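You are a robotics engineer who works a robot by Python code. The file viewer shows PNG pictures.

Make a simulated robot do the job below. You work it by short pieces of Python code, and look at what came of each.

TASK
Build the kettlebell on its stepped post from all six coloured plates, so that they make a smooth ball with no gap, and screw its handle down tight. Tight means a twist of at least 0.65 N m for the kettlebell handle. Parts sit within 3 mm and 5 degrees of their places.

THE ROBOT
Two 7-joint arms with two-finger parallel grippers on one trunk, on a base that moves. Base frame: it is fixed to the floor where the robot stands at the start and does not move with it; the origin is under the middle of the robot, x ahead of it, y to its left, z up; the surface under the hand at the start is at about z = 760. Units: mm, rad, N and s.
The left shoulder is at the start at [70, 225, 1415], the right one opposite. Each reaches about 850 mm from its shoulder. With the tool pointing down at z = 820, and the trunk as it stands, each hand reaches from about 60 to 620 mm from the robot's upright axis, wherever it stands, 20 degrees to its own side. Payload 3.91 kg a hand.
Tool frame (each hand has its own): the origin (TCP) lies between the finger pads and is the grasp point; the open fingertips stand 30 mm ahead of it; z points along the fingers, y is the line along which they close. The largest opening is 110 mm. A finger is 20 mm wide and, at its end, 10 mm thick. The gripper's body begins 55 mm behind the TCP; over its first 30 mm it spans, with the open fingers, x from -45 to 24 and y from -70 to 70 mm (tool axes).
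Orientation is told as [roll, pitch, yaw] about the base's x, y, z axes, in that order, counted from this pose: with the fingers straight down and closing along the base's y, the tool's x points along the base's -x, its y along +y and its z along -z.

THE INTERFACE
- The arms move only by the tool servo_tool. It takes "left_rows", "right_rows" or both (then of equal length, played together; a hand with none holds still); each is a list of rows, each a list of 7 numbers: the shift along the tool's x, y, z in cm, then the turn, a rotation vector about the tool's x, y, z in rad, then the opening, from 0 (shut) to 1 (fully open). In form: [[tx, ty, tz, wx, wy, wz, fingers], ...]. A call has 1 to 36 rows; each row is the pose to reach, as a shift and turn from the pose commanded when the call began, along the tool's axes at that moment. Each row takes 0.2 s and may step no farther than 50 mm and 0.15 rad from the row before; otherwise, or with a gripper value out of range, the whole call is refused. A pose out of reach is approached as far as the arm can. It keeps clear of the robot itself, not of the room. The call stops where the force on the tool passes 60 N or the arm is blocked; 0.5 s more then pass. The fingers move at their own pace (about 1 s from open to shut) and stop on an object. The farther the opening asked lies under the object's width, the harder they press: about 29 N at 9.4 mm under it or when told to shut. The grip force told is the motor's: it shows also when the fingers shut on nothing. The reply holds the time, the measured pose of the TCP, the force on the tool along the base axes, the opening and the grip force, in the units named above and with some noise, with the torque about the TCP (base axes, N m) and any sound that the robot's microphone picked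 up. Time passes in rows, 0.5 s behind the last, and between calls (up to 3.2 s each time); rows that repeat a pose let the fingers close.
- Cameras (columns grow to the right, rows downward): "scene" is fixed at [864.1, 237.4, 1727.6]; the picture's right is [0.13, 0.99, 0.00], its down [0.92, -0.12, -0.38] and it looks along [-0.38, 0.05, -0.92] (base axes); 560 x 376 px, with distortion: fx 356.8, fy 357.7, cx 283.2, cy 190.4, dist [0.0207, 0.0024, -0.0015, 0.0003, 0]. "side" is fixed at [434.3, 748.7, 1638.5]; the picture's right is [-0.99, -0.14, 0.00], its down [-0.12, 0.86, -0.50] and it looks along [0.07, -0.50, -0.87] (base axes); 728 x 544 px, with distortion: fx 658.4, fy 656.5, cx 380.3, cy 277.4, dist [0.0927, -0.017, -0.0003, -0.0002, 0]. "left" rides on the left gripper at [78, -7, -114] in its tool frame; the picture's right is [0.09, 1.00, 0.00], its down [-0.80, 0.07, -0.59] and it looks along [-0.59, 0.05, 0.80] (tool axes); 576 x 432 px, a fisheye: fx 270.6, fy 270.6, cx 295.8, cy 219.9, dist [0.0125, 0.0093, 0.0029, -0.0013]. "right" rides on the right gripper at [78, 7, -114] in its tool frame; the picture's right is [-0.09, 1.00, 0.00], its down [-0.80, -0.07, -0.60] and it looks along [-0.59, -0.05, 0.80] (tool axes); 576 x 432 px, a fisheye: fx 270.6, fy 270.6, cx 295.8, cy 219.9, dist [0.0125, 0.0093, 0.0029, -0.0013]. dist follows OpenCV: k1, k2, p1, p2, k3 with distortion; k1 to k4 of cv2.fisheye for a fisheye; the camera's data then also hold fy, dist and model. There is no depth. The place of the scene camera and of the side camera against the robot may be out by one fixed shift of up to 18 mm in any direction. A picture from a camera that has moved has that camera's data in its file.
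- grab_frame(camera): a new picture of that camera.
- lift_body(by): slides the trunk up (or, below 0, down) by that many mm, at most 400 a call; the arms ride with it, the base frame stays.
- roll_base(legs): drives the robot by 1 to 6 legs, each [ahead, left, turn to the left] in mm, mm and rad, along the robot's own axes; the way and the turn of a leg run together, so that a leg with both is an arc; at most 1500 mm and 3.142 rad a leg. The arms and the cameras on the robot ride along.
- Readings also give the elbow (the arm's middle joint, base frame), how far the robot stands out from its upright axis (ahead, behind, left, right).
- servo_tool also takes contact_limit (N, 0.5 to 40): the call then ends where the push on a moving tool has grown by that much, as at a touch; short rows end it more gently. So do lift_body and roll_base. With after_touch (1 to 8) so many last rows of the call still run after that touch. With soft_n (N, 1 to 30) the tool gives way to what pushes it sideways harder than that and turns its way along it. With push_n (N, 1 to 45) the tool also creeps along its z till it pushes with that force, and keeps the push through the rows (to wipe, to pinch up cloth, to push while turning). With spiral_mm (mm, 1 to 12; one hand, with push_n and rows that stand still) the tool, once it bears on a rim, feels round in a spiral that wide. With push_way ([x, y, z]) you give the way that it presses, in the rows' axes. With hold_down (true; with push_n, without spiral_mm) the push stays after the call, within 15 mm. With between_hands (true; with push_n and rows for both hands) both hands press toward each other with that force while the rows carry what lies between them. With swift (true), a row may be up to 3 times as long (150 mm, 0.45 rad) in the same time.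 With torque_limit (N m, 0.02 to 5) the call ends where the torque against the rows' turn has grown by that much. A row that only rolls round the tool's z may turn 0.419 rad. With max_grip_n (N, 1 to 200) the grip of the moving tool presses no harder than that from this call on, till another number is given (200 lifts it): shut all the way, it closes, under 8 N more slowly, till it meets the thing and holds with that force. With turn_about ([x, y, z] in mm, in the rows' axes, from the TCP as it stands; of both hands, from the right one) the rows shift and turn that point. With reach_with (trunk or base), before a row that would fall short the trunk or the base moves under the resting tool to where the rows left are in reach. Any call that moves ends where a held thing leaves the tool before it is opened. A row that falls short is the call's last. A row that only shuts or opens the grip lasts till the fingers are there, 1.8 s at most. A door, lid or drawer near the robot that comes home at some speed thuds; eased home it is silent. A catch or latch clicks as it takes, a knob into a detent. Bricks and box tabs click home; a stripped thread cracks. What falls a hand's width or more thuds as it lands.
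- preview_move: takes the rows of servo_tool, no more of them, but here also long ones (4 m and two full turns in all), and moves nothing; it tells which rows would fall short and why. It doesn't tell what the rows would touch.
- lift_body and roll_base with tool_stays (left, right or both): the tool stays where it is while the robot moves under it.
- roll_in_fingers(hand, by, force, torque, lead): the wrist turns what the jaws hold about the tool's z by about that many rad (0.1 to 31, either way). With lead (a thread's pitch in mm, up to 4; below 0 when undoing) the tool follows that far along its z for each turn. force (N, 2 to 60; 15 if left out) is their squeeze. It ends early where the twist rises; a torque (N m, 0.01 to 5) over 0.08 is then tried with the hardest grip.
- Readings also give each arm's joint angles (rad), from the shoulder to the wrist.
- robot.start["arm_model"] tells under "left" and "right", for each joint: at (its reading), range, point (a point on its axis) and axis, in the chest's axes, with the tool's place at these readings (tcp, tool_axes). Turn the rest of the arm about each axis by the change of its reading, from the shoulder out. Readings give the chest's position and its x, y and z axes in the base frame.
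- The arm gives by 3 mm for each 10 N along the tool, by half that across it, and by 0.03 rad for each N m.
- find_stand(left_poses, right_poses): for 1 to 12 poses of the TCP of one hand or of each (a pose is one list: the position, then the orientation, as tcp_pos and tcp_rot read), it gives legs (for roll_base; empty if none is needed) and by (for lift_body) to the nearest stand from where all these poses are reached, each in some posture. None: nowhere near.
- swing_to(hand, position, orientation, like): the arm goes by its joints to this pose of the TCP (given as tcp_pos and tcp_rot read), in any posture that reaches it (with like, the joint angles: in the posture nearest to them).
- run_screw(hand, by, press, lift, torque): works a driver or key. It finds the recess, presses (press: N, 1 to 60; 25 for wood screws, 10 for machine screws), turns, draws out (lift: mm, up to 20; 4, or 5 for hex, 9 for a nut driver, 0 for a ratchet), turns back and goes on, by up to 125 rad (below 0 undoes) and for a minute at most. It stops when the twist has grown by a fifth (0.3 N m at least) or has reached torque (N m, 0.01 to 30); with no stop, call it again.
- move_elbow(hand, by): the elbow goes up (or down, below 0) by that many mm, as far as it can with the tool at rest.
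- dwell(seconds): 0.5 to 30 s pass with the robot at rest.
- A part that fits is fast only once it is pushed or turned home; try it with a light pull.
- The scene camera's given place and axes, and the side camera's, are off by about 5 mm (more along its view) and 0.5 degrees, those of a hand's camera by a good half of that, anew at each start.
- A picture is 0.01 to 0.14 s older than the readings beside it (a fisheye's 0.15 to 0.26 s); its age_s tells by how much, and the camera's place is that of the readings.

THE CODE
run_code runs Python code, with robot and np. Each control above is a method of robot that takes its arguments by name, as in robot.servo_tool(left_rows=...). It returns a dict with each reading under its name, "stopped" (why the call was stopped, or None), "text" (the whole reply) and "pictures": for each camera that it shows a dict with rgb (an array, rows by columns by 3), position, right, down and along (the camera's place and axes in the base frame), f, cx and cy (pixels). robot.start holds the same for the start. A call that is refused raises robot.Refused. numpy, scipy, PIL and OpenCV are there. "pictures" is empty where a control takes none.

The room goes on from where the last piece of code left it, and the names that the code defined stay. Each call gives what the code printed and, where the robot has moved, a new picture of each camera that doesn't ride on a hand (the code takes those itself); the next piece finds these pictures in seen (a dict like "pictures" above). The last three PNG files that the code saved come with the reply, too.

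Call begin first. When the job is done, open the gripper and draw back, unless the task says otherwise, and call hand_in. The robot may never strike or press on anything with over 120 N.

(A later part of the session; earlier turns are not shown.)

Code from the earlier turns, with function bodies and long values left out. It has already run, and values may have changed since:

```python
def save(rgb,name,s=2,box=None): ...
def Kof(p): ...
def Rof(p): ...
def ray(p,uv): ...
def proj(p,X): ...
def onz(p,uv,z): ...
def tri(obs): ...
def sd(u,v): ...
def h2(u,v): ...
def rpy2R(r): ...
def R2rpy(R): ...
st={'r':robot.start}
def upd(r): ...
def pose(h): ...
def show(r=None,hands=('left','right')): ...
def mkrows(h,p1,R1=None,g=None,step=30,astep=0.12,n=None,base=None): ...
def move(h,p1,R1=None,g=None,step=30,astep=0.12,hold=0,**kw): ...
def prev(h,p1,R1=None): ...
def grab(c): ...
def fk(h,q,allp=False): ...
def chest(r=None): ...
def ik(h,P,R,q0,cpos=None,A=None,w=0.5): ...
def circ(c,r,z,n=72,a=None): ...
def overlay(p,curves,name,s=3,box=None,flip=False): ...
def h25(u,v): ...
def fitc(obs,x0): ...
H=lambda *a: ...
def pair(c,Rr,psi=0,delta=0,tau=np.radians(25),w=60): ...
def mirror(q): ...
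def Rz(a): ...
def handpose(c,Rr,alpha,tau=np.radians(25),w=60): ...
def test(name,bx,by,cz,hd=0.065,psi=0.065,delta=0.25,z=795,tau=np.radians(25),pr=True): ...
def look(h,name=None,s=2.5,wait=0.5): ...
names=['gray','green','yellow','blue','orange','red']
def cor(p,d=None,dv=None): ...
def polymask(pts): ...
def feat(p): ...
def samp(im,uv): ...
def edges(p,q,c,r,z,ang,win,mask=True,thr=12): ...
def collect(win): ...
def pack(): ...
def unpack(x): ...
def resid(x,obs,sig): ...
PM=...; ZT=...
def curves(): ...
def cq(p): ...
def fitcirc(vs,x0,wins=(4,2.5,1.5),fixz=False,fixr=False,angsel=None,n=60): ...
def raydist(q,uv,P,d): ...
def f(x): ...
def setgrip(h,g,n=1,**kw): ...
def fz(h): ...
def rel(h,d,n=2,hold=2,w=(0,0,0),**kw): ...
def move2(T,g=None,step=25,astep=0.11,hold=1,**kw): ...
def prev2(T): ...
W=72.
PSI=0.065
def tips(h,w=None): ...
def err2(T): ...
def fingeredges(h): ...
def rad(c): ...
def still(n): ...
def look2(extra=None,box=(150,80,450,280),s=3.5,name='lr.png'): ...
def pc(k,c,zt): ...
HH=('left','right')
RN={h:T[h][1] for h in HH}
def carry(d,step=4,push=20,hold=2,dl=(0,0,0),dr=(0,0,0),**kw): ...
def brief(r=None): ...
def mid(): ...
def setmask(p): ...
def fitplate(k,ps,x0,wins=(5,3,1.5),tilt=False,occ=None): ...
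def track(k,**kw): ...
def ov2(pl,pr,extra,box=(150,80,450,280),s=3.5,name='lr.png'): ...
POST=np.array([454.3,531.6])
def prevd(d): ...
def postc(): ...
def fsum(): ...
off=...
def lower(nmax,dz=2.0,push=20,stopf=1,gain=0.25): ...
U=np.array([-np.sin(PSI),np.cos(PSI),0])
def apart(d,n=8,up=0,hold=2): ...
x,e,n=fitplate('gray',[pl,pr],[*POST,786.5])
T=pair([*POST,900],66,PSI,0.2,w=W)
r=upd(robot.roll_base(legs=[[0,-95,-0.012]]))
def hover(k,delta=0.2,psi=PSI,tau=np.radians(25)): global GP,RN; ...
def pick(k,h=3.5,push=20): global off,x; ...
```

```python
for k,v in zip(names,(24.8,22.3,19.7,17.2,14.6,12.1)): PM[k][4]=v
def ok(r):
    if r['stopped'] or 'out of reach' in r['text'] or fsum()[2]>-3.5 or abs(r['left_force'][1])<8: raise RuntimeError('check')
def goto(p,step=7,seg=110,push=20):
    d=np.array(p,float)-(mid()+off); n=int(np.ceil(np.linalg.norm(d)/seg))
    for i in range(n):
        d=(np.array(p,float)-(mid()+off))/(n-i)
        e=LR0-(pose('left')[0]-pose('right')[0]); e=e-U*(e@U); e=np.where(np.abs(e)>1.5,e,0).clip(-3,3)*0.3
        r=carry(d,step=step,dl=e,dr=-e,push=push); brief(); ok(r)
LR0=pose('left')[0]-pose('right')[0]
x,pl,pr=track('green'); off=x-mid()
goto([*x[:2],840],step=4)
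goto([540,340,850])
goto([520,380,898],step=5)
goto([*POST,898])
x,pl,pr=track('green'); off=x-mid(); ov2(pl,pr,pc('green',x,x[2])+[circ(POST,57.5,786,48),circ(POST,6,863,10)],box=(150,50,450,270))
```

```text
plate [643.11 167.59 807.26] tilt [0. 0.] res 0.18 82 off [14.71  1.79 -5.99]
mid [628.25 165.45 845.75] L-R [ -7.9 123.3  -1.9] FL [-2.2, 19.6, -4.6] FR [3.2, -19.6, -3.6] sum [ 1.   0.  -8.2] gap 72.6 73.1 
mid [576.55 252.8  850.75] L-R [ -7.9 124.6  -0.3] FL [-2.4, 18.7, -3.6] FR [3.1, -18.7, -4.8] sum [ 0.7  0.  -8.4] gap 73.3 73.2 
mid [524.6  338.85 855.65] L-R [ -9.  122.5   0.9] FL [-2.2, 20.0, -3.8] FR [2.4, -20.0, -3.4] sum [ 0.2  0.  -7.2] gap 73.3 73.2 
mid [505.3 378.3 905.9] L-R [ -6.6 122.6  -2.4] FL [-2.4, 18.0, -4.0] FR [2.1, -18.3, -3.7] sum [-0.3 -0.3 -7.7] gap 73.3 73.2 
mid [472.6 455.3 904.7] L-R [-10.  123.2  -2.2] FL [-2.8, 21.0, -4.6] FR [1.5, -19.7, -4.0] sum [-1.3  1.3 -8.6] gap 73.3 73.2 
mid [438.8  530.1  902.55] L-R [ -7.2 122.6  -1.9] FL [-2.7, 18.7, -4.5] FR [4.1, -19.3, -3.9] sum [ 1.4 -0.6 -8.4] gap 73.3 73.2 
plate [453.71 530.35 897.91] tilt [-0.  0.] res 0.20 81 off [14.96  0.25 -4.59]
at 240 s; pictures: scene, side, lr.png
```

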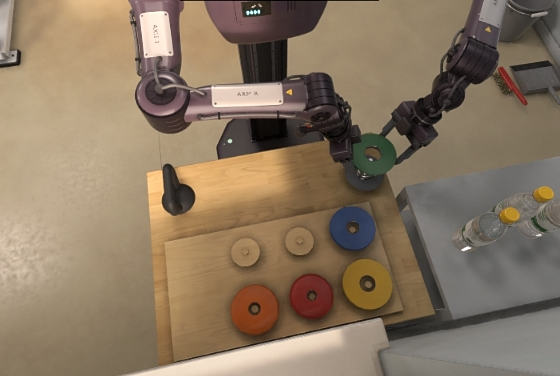

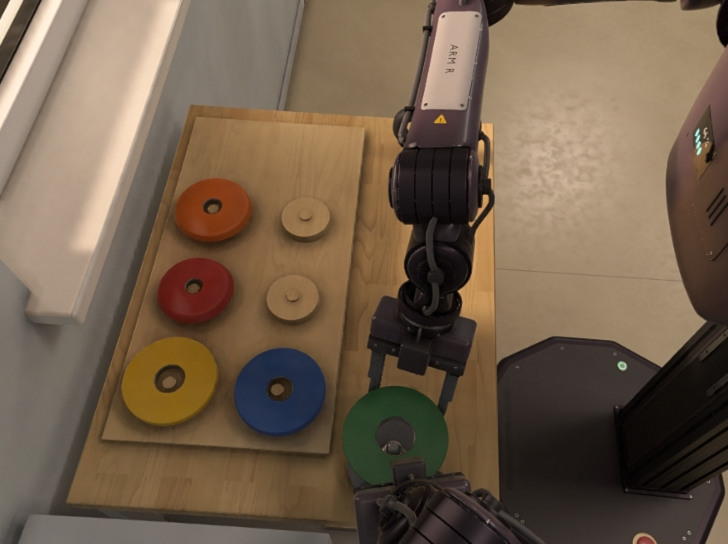

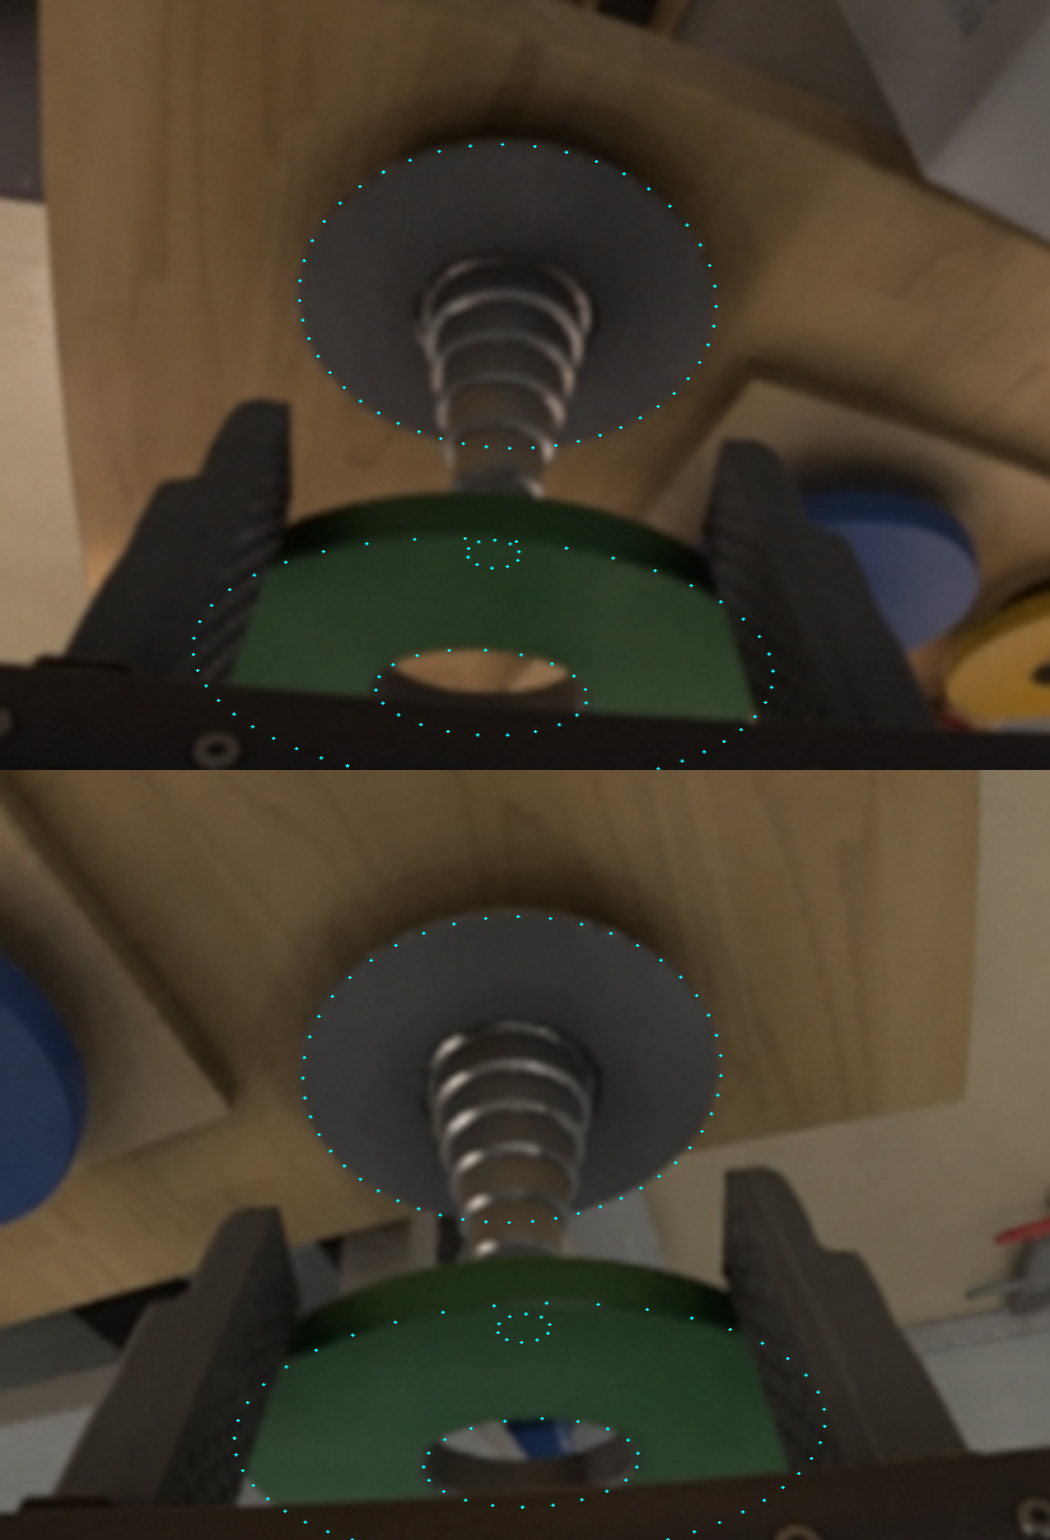

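```python
POST=np.array([454.3,530.9])
def descend(k,zs):
    global x,off
    for zt in zs:
        r=carry(np.r_[POST,zt]-x,step=4); brief()
        x,pl,pr=track(k); off=x-mid()
        if fsum()[2]>-4: break
    return pl,pr
def lower(zseat,nmax=10,dz=2.0,push=20,stopf=1,gain=0.3):
    for i in range(nmax):
        F=fsum(); dxy=np.where(np.abs(F[:2])>1.5,F[:2]*gain,0).clip(-1,1)
        tz=np.r_[tips('left')[:,2],tips('right')[:,2]]
        if tz.min()<zseat+0.8 : break
        r=carry([*dxy,-dz if F[2]<-2 else -0.5],step=1.3,hold=3,push=push); brief(); print('    tip z',np.r_[tips('left')[:,2],tips('right')[:,2]])
        if fsum()[2]>stopf or r['stopped']: break
pl,pr=descend('green',(855,828,814))
lower(786.2); rad(POST)
pl=look('left'); pr=look('right',wait=0); ov2(pl,pr,[])
```

```text
mid [439.3  530.2  860.45] L-R [ -6.8 123.2  -1.3] FL [-3.3, 19.3, -4.2] FR [3.6, -20.1, -4.4] sum [ 0.3 -0.8 -8.6] gap 73.3 73.2 
plate [455.24 530.65 854.97] tilt [0. 0.] res 0.26 78 off [15.94  0.45 -5.48]
mid [438.6 530.5 833.1] L-R [ -7.4 122.6  -2.6] FL [-4.2, 19.4, -4.1] FR [3.5, -19.8, -3.8] sum [-0.7 -0.4 -7.9] gap 73.3 73.2 
plate [454.46 531.52 827.34] tilt [ 0. -0.] res 0.25 79 off [15.86  0.97 -5.81]
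mid [438.15 530.15 819.9 ] L-R [ -8.3 122.9  -0.6] FL [-2.9, 20.4, -4.7] FR [3.1, -19.4, -4.4] sum [ 0.2  1.  -9.1] gap 73.3 73.2 
plate [453.57 530.86 814.43] tilt [ 0. -0.] res 0.33 78 off [15.37  0.71 -5.47]
mid [439.   530.05 818.05] L-R [ -7.6 125.7  -2.1] FL [-4.1, 19.3, -3.8] FR [3.5, -20.1, -3.3] sum [-0.6 -0.8 -7.1] gap 73.3 73.2 
    tip z [793.38 793.78 795.66 795.53]
mid [439.7 529.4 815.6] L-R [ -7.8 123.8  -1.6] FL [-3.2, 18.2, -4.2] FR [3.9, -19.2, -4.0] sum [ 0.7 -1.  -8.2] gap 73.3 73.2 
    tip z [791.18 791.58 792.96 792.83]
mid [438.7  529.7  814.75] L-R [ -7.6 123.   -1.7] FL [-4.2, 19.4, -3.6] FR [2.9, -18.8, -4.9] sum [-1.3  0.6 -8.5] gap 73.3 73.2 
    tip z [790.39 790.66 792.23 791.96]
mid [439.55 529.7  811.7 ] L-R [ -7.7 124.4  -1.4] FL [-2.5, 21.2, -3.4] FR [3.0, -17.9, -3.8] sum [ 0.5  3.3 -7.2] gap 73.3 73.5 
    tip z [787.44 787.71 789.03 788.76]
mid [439.35 531.85 810.05] L-R [ -8.5 121.9  -1.7] FL [-5.5, 18.8, -2.9] FR [2.9, -20.6, -4.0] sum [-2.6 -1.8 -6.9] gap 73.3 73.2 
    tip z [785.79 785.85 787.46 787.2 ]
  tips left r [57.32 56.47] z [785.79 785.85]
  tips right r [53.51 54.72] z [787.46 787.2 ]
at 254 s; pictures: scene, side, lr.png
```

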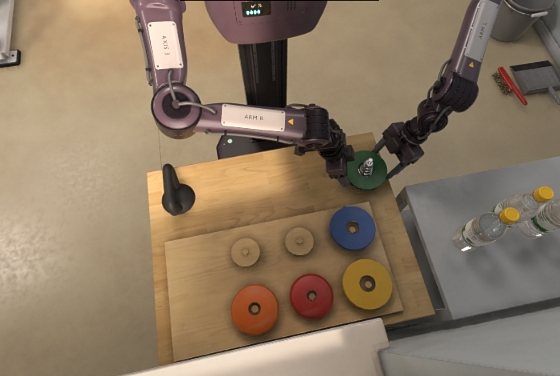

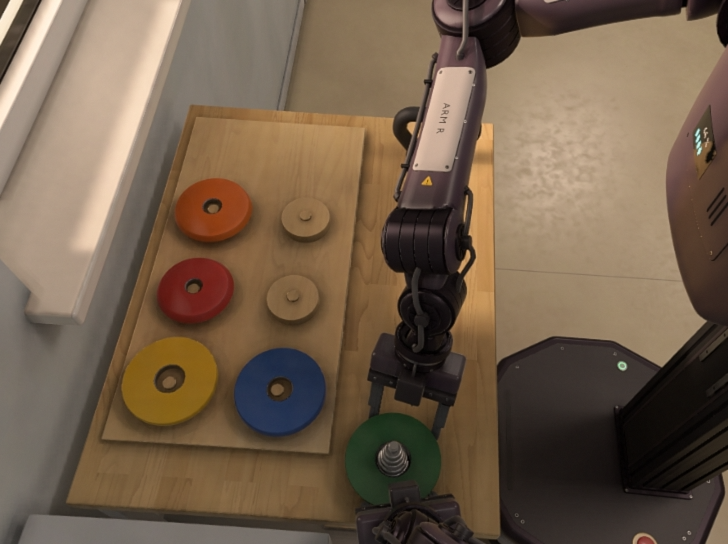

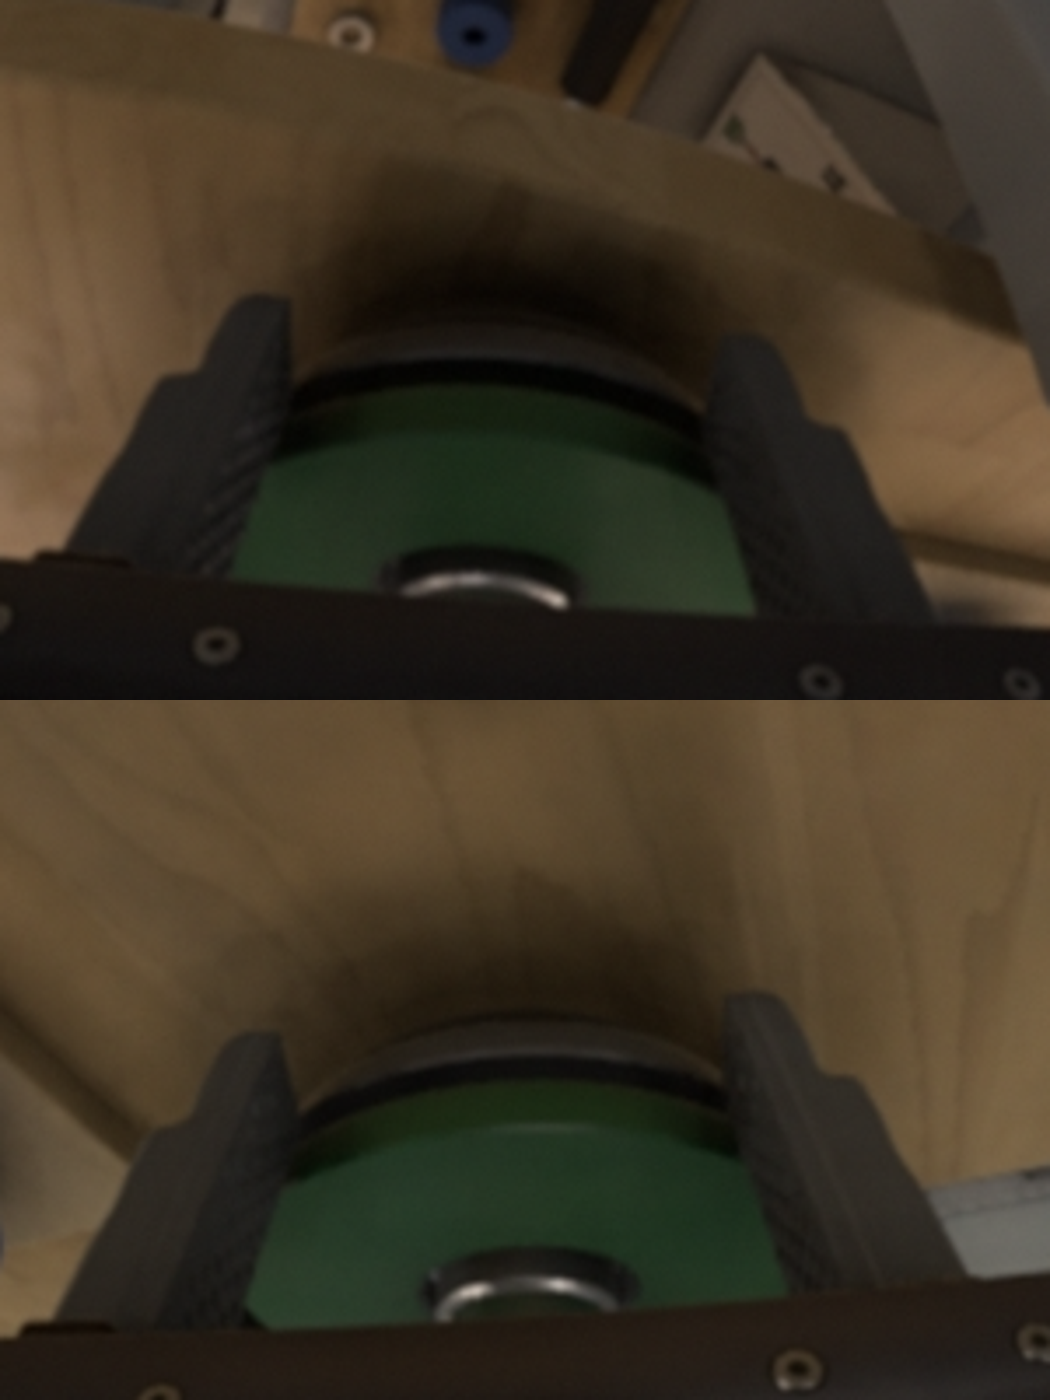

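```python
def release(k,zexp):
    r=carry([0,0,0],hold=6,push=6); brief()
    r=apart(6,n=12); brief()
    r=apart(14,n=6); brief()
    r=apart(8,n=5,up=20); brief()
    pl=look('left'); pr=look('right',wait=0); x,e,n=fitplate(k,[pl,pr],[*POST,zexp],wins=(4,2.5,1.5)); print('seated',x,e,n)
    ov2(pl,pr,pc(k,x,x[2]),box=(150,80,450,280)); return x
xg=release('green',797.7)
```

```text
mid [439.25 530.6  810.95] L-R [ -5.3 126.4  -3.1] FL [-0.7, 5.9, -5.3] FR [4.0, -5.5, -4.7] sum [  3.3   0.4 -10. ] gap 73.0 72.9 
mid [438.05 530.55 812.  ] L-R [ -6.9 133.7  -2.2] FL [-0.3, 1.9, -2.3] FR [1.0, -2.4, -4.0] sum [ 0.7 -0.5 -6.3] gap 72.2 72.3 
mid [438.4  529.8  812.45] L-R [ -7.6 158.8  -4.1] FL [0.2, -0.1, 0.6] FR [0.1, 0.9, 0.1] sum [0.3 0.8 0.7] gap 71.7 71.8 
mid [438.25 528.9  834.8 ] L-R [ -7.5 176.   -4. ] FL [0.6, -0.8, -0.1] FR [0.2, -0.5, -0.6] sum [ 0.8 -1.3 -0.7] gap 71.7 71.8 
seated [454.3  529.65 798.63  -0.     0.  ] 0.3838077926549608 110
at 263 s; pictures: scene, side, lr.png
```

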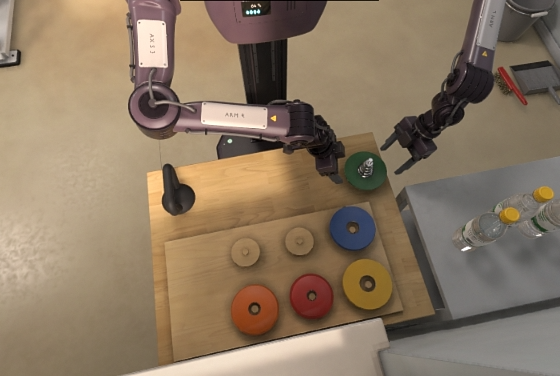

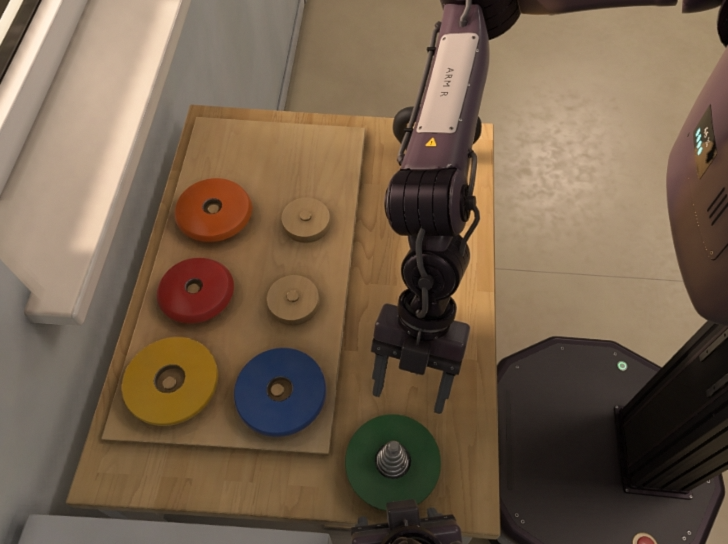

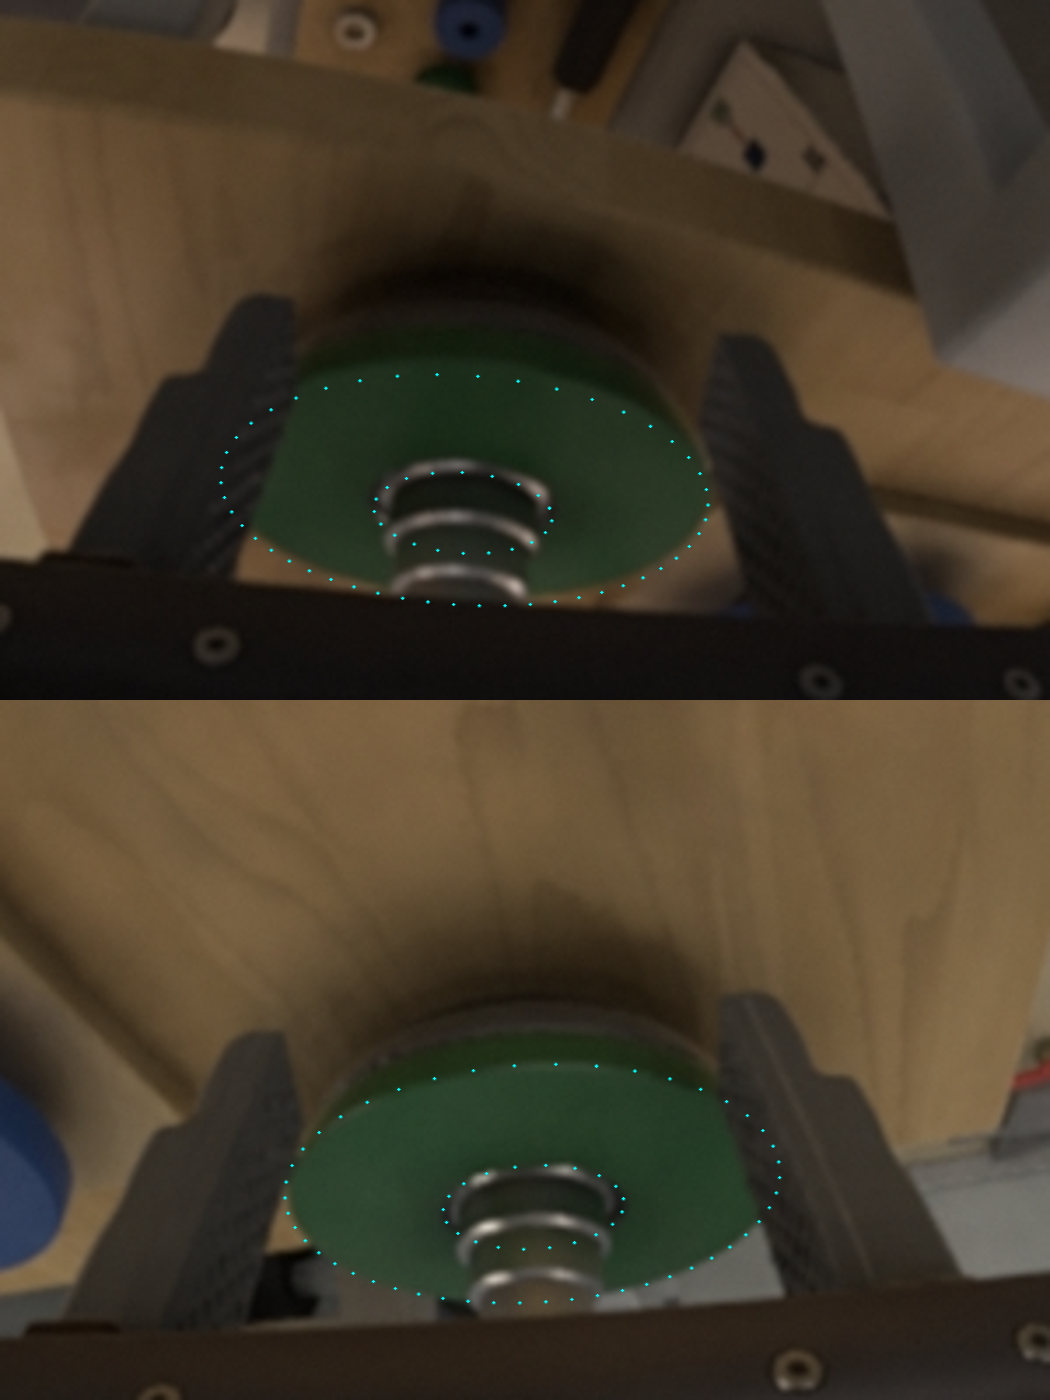

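```python
W=80.
T=pair([500,440,925],66,PSI,0.33,w=W)
r=move2(pair([*POST,900],74,PSI,0.2,w=72),step=15); brief()
r=move2(T,g=W/110,step=20); brief()
r=upd(robot.roll_base(legs=[[15,145,0]])); print(r['stopped'],r['robot x, y, heading'],r['chest position'])
r=move2(pair([620,480,900],66,PSI,0.33,w=W),step=20); brief()
r=upd(robot.lift_body(by=1140-st['r']['chest position'][2],tool_stays='both')); show(); print(r['chest position'])
prev2(pair([*PM['yellow'][:2],840],67,PSI,0.33,w=W)); prev2(pair([*PM['yellow'][:2],785],58,PSI,0.33,w=W)); prev2(pair([*POST,890],58,PSI,0.33,w=W))
```

```text
mid [435.55 529.7  921.85] L-R [-11.7 166.4   0.9] FL [0.1, 0.0, -0.2] FR [-0.4, 0.0, -0.4] sum [-0.3  0.  -0.6] gap 71.7 71.8 
mid [475.3  438.   948.65] L-R [ -7.2 141.8   1.1] FL [-0.1, 0.7, -0.6] FR [-0.2, -0.5, -0.1] sum [-0.3  0.2 -0.7] gap 79.8 80.1 
None [52.1, 437.2, 0.064] [59.1, 442.9, 1217.2]
mid [595.75 479.4  924.35] L-R [-11.5 140.   -0.3] FL [-0.3, -0.3, 1.2] FR [-0.2, -0.9, 0.5] sum [-0.5 -1.2  1.7] gap 79.8 80.1 
t 273.3 stopped None
  left [589.5, 549.8, 925.2] [0.002, -0.433, -1.175] F [0.1, -0.4, 0.3] T [0.0, -0.01, -0.01] gap 79.8 gf 0.0 q [1.36, 0.641, -1.185, 1.616, -1.417, -0.037, 1.257]
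  right [600.6, 409.1, 924.5] [-0.003, -0.435, 1.301] F [-0.3, 0.0, 0.1] T [-0.02, 0.01, 0.0] gap 80.1 gf 0.1 q [1.574, 0.656, -1.492, 1.641, -1.225, 0.106, 1.339]
[59.5, 441.4, 1141.4]
every row is in reach
every row is in reach
every row is in reach
at 273 s; pictures: scene, side
```

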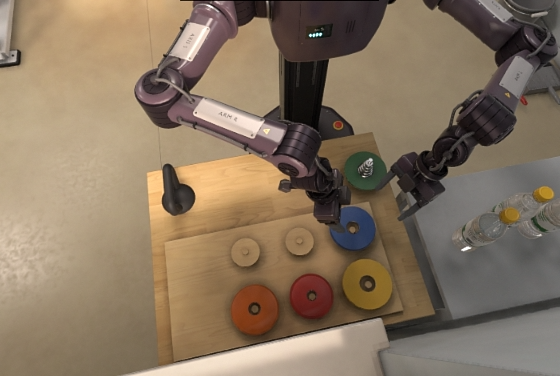

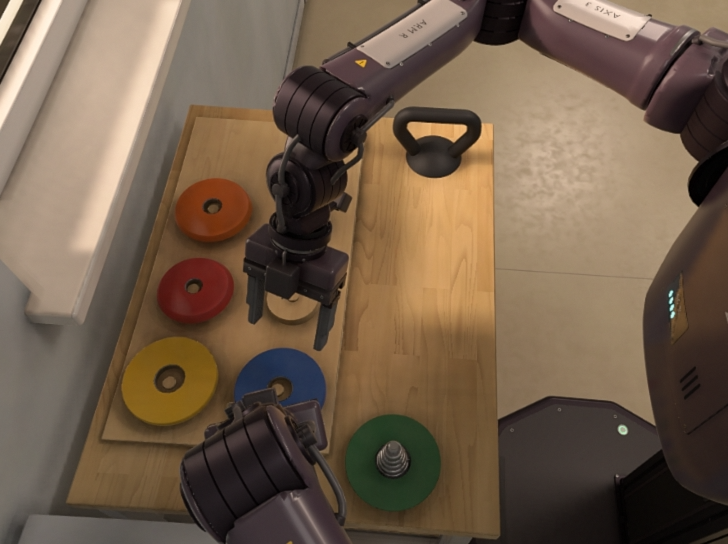

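```python
hover('yellow',delta=0.33)
print(st['r']['chest position'],st['r']['left_elbow'],st['r']['right_elbow'])
```

```text
mid [740.1  463.7  908.55] L-R [ -9.6 143.4   0.7] FL [0.3, -0.3, -0.7] FR [-0.6, 0.5, 0.4] sum [-0.3  0.2 -0.3] gap 79.8 80.1 
mid [740.3  465.95 836.8 ] L-R [-12.  143.5  -1.8] FL [0.1, 0.1, 0.5] FR [-0.3, 0.3, -0.4] sum [-0.2  0.4  0.1] gap 79.8 80.1 
  err left [ 1.14 -1.02  2.06] [ 4.53  3.86 -5.65]
  err right [-1.49 -1.33  0.26] [ 0.3   3.67 -0.51]
t 278.1 stopped None
  left [734.3, 537.7, 835.9] [0.002, -0.442, -1.171] F [0.1, 0.1, 0.5] T [-0.03, 0.04, 0.0] gap 79.8 gf 0.0 q [1.508, 0.169, -1.679, 0.661, -1.098, 0.337, 0.906]
  right [746.3, 394.2, 837.7] [-0.004, -0.437, 1.308] F [-0.3, 0.3, -0.4] T [-0.01, 0.0, 0.0] gap 80.1 gf 0.0 q [1.525, 0.229, -1.717, 0.681, -1.101, 0.387, 0.867]
  | left joints allow a turn about the tool's z of: [4.712, -2.618]
  | right joints allow a turn about the tool's z of: [2.618, -4.538]
plate [765.52 466.71 801.8   -0.    -0.  ] 0.22017067185562816 143
[60.7, 441.6, 1135.7] [406.7, 719.5, 1116.2] [434.1, 190.1, 1121.1]
at 279 s; pictures: scene, side, lr.png
```

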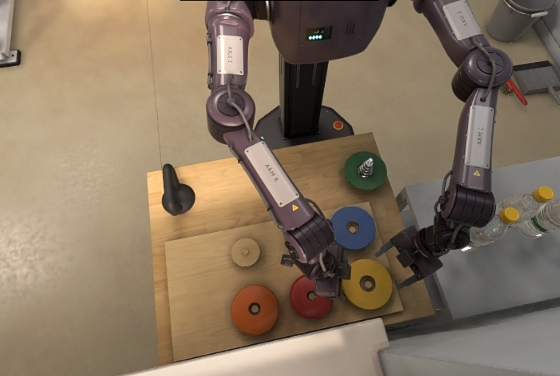

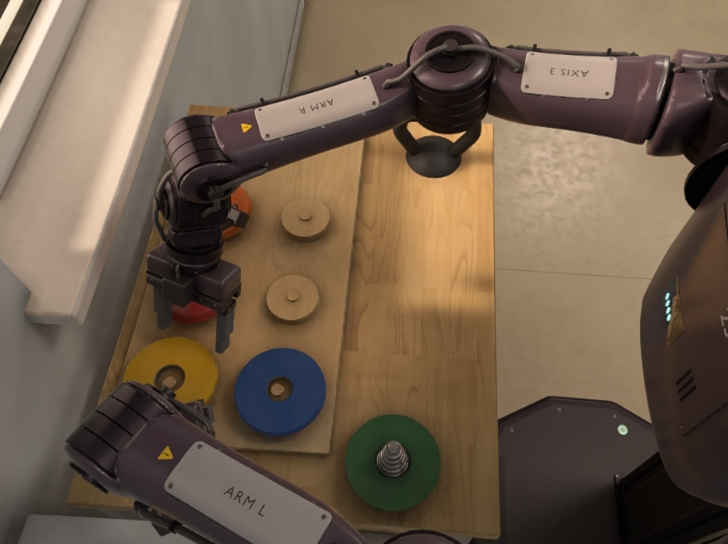

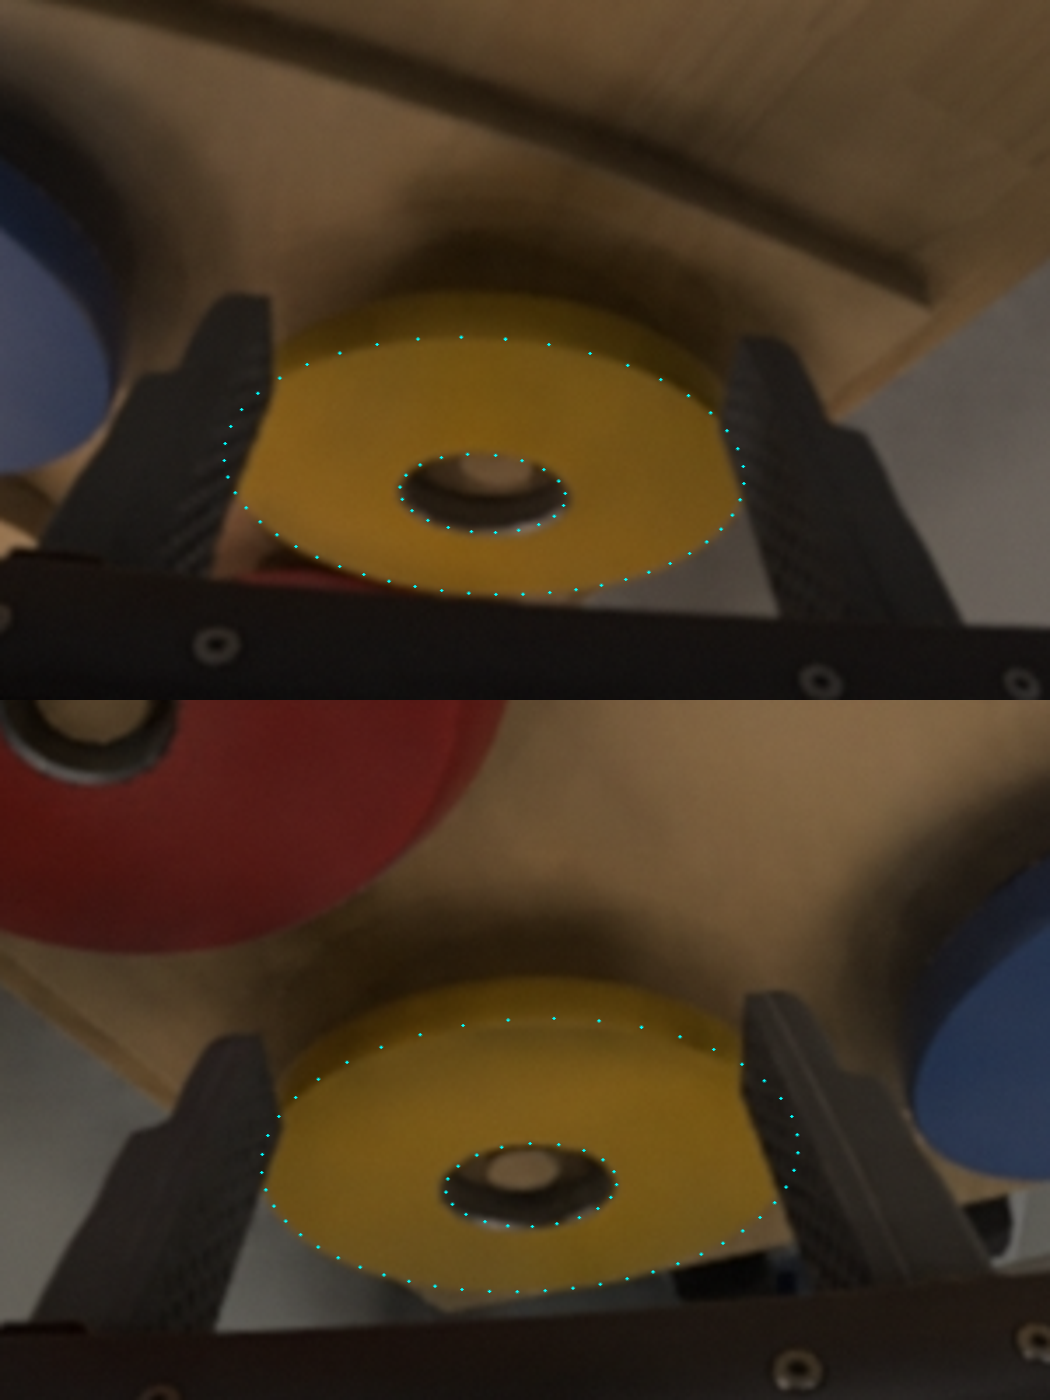

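```python
def pick(k,h=3.5,push=20,cl=3.2):
    global off,x,LR0
    Rm=max(PM[k][2:4]); zt=ZT-11.5-h
    r=move2(pair([*PM[k][:2],807],Rm+cl,**GP),step=6,hold=2); brief(); rad(PM[k])
    r=move2(pair([*PM[k][:2],zt],Rm+cl,**GP),step=4,contact_limit=4); brief(); rad(PM[k])
    if r['stopped']: return
    r=move2(pair([*PM[k][:2],zt],PM[k][3],**GP),step=2,hold=2); brief(); rad(PM[k])
    r=carry([0,0,0],hold=8,push=8); brief()
    r=carry([0,0,0],hold=6,push=push); brief(); rad(PM[k])
    off=np.r_[PM[k][:2],ZT]-mid()
    r=carry([0,0,7],step=2,push=push); brief()
    r=upd(robot.dwell(seconds=1.5)); brief(); LR0=pose('left')[0]-pose('right')[0]
    x,pl,pr=track(k); off=x-mid(); ov2(pl,pr,pc(k,x,x[2]))
PM['yellow'][:2]=[765.1,466.5]
pick('yellow')
```

```text
mid [740.95 465.75 830.4 ] L-R [ -6.7 137.7   0.2] FL [-0.4, -0.8, -0.6] FR [1.3, 0.2, 0.0] sum [ 0.9 -0.6 -0.6] gap 79.8 80.1 
  tips left r [64.97 65.76] z [807.32 807.61]
  tips right r [63.72 65.82] z [807.44 807.22]
mid [742.6 464.7 809.7] L-R [ -7.4 137.4   2.4] FL [-0.4, 0.4, -0.1] FR [0.6, 0.6, -0.8] sum [ 0.2  1.  -0.9] gap 79.8 80.1 
  tips left r [62.93 65.04] z [788.02 788.02]
  tips right r [65.08 64.83] z [785.54 785.69]
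mid [743.2  463.45 810.25] L-R [ -9.  124.7  -1.7] FL [-0.5, -0.3, 0.0] FR [0.7, 0.1, 0.2] sum [ 0.2 -0.2  0.2] gap 79.8 80.1 
  tips left r [60.04 57.67] z [786.49 786.2 ]
  tips right r [61.03 60.73] z [788.14 788.29]
mid [744.5  464.75 808.7 ] L-R [ -8.4 120.3  -2.2] FL [-0.9, 8.3, -0.6] FR [-0.8, -8.2, -2.0] sum [-1.7  0.1 -2.6] gap 80.6 80.2 
mid [745.9 464.  809.1] L-R [ -8.4 117.   -1. ] FL [-2.8, 19.1, -0.6] FR [0.5, -19.7, -0.3] sum [-2.3 -0.6 -0.9] gap 81.5 81.5 
  tips left r [55.52 58.13] z [785.03 785.03]
  tips right r [60.78 55.62] z [786.48 785.88]
mid [746.35 464.6  812.9 ] L-R [ -9.5 115.8   1.2] FL [-0.9, 19.6, -5.4] FR [1.4, -20.5, -3.3] sum [ 0.5 -0.9 -8.7] gap 81.7 81.7 
mid [746.25 464.6  812.95] L-R [ -9.5 115.8   1.3] FL [-0.6, 20.5, -4.3] FR [1.7, -19.7, -4.7] sum [ 1.1  0.8 -9. ] gap 81.7 81.7 
plate [768.19 466.63 807.15] tilt [-0. -0.] res 0.27 86 off [21.94  2.03 -5.8 ]
at 291 s; pictures: scene, side, lr.png
```

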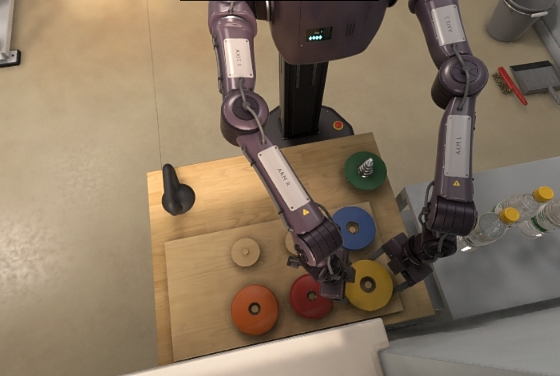

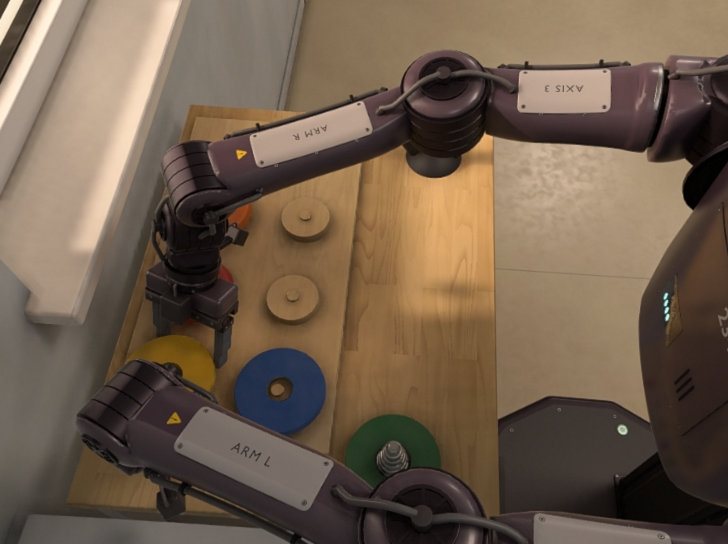

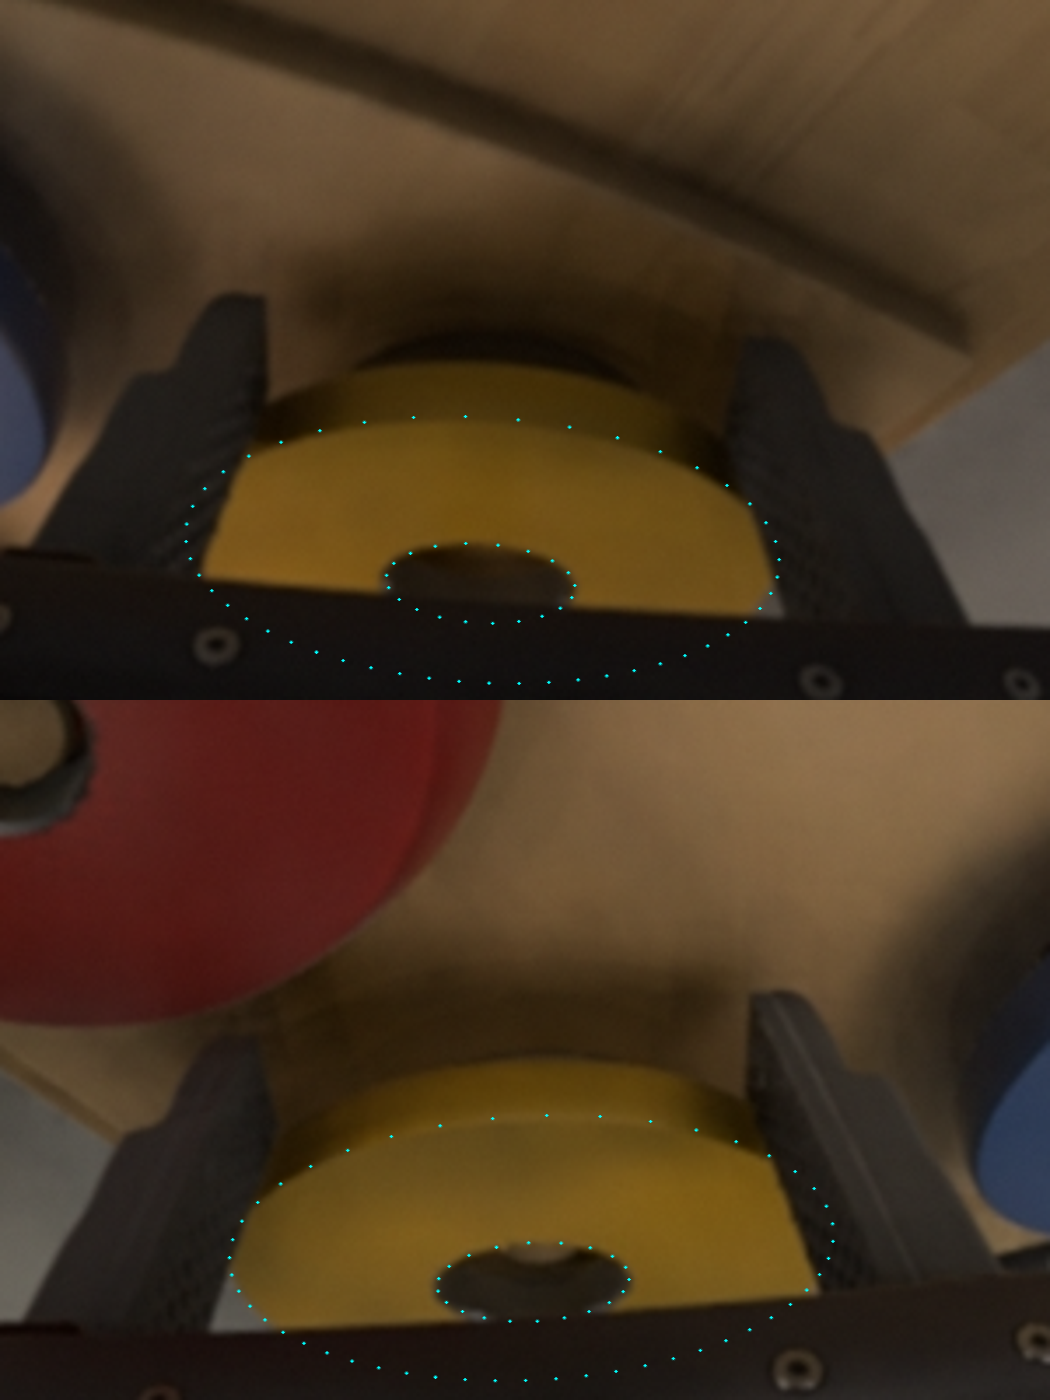

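```python
goto([*x[:2],850],step=4)
goto([620,480,865])
x,pl,pr=track('yellow'); off=x-mid()
goto([580,490,900],step=5)
goto([*POST,900])
x,pl,pr=track('yellow'); off=x-mid(); ov2(pl,pr,pc('yellow',x,x[2])+[circ(POST,60.6,797.7,48),circ(POST,6,863,10)],box=(150,50,450,270)); show()
```

```text
mid [745.85 463.5  856.4 ] L-R [ -6.5 116.2   0.6] FL [-0.4, 21.2, -4.9] FR [0.8, -20.2, -4.0] sum [ 0.4  1.  -8.9] gap 81.7 81.7 
mid [668.85 472.55 863.25] L-R [ -8.1 115.1   1.1] FL [1.4, 20.7, -4.5] FR [-2.5, -20.2, -4.9] sum [-1.1  0.5 -9.4] gap 82.1 82.0 
mid [597.3 477.7 870.7] L-R [ -7.6 117.    0. ] FL [1.6, 20.0, -4.7] FR [-1.4, -20.6, -5.3] sum [  0.2  -0.6 -10. ] gap 82.0 82.0 
plate [619.2  477.6  864.32] tilt [-0. -0.] res 0.29 93 off [21.9   0.   -6.38]
mid [558.4  489.45 907.2 ] L-R [ -9.6 116.3   1.4] FL [3.3, 20.9, -4.3] FR [-2.3, -20.8, -5.2] sum [ 1.   0.1 -9.5] gap 81.8 82.0 
mid [495.6  510.2  905.85] L-R [ -9.8 115.6   1.7] FL [1.9, 20.9, -3.2] FR [-3.2, -20.9, -5.1] sum [-1.3  0.  -8.3] gap 81.8 82.1 
mid [431.45 531.6  908.2 ] L-R [ -8.5 116.6   2.6] FL [1.7, 21.1, -3.2] FR [-3.3, -20.9, -5.0] sum [-1.6  0.2 -8.2] gap 81.9 82.1 
plate [454.03 531.63 901.63] tilt [ 0. -0.] res 0.22 93 off [22.78 -0.07 -6.37]
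t 308.3 stopped None
  left [427.0, 590.0, 909.0] [-0.003, -0.409, -1.136] F [2.7, 21.0, -3.1] T [0.38, 0.11, 0.97] gap 81.8 gf 5.2 q [1.384, 1.089, -1.288, 2.327, -1.306, 0.003, 1.6]
  right [435.5, 473.4, 907.0] [0.0, -0.411, 1.289] F [-2.4, -20.5, -5.5] T [-0.48, 0.08, -0.48] gap 82.1 gf 6.3 q [1.452, 0.581, -1.384, 2.149, -1.335, -0.152, 1.869]
at 308 s; pictures: scene, side, lr.png
```

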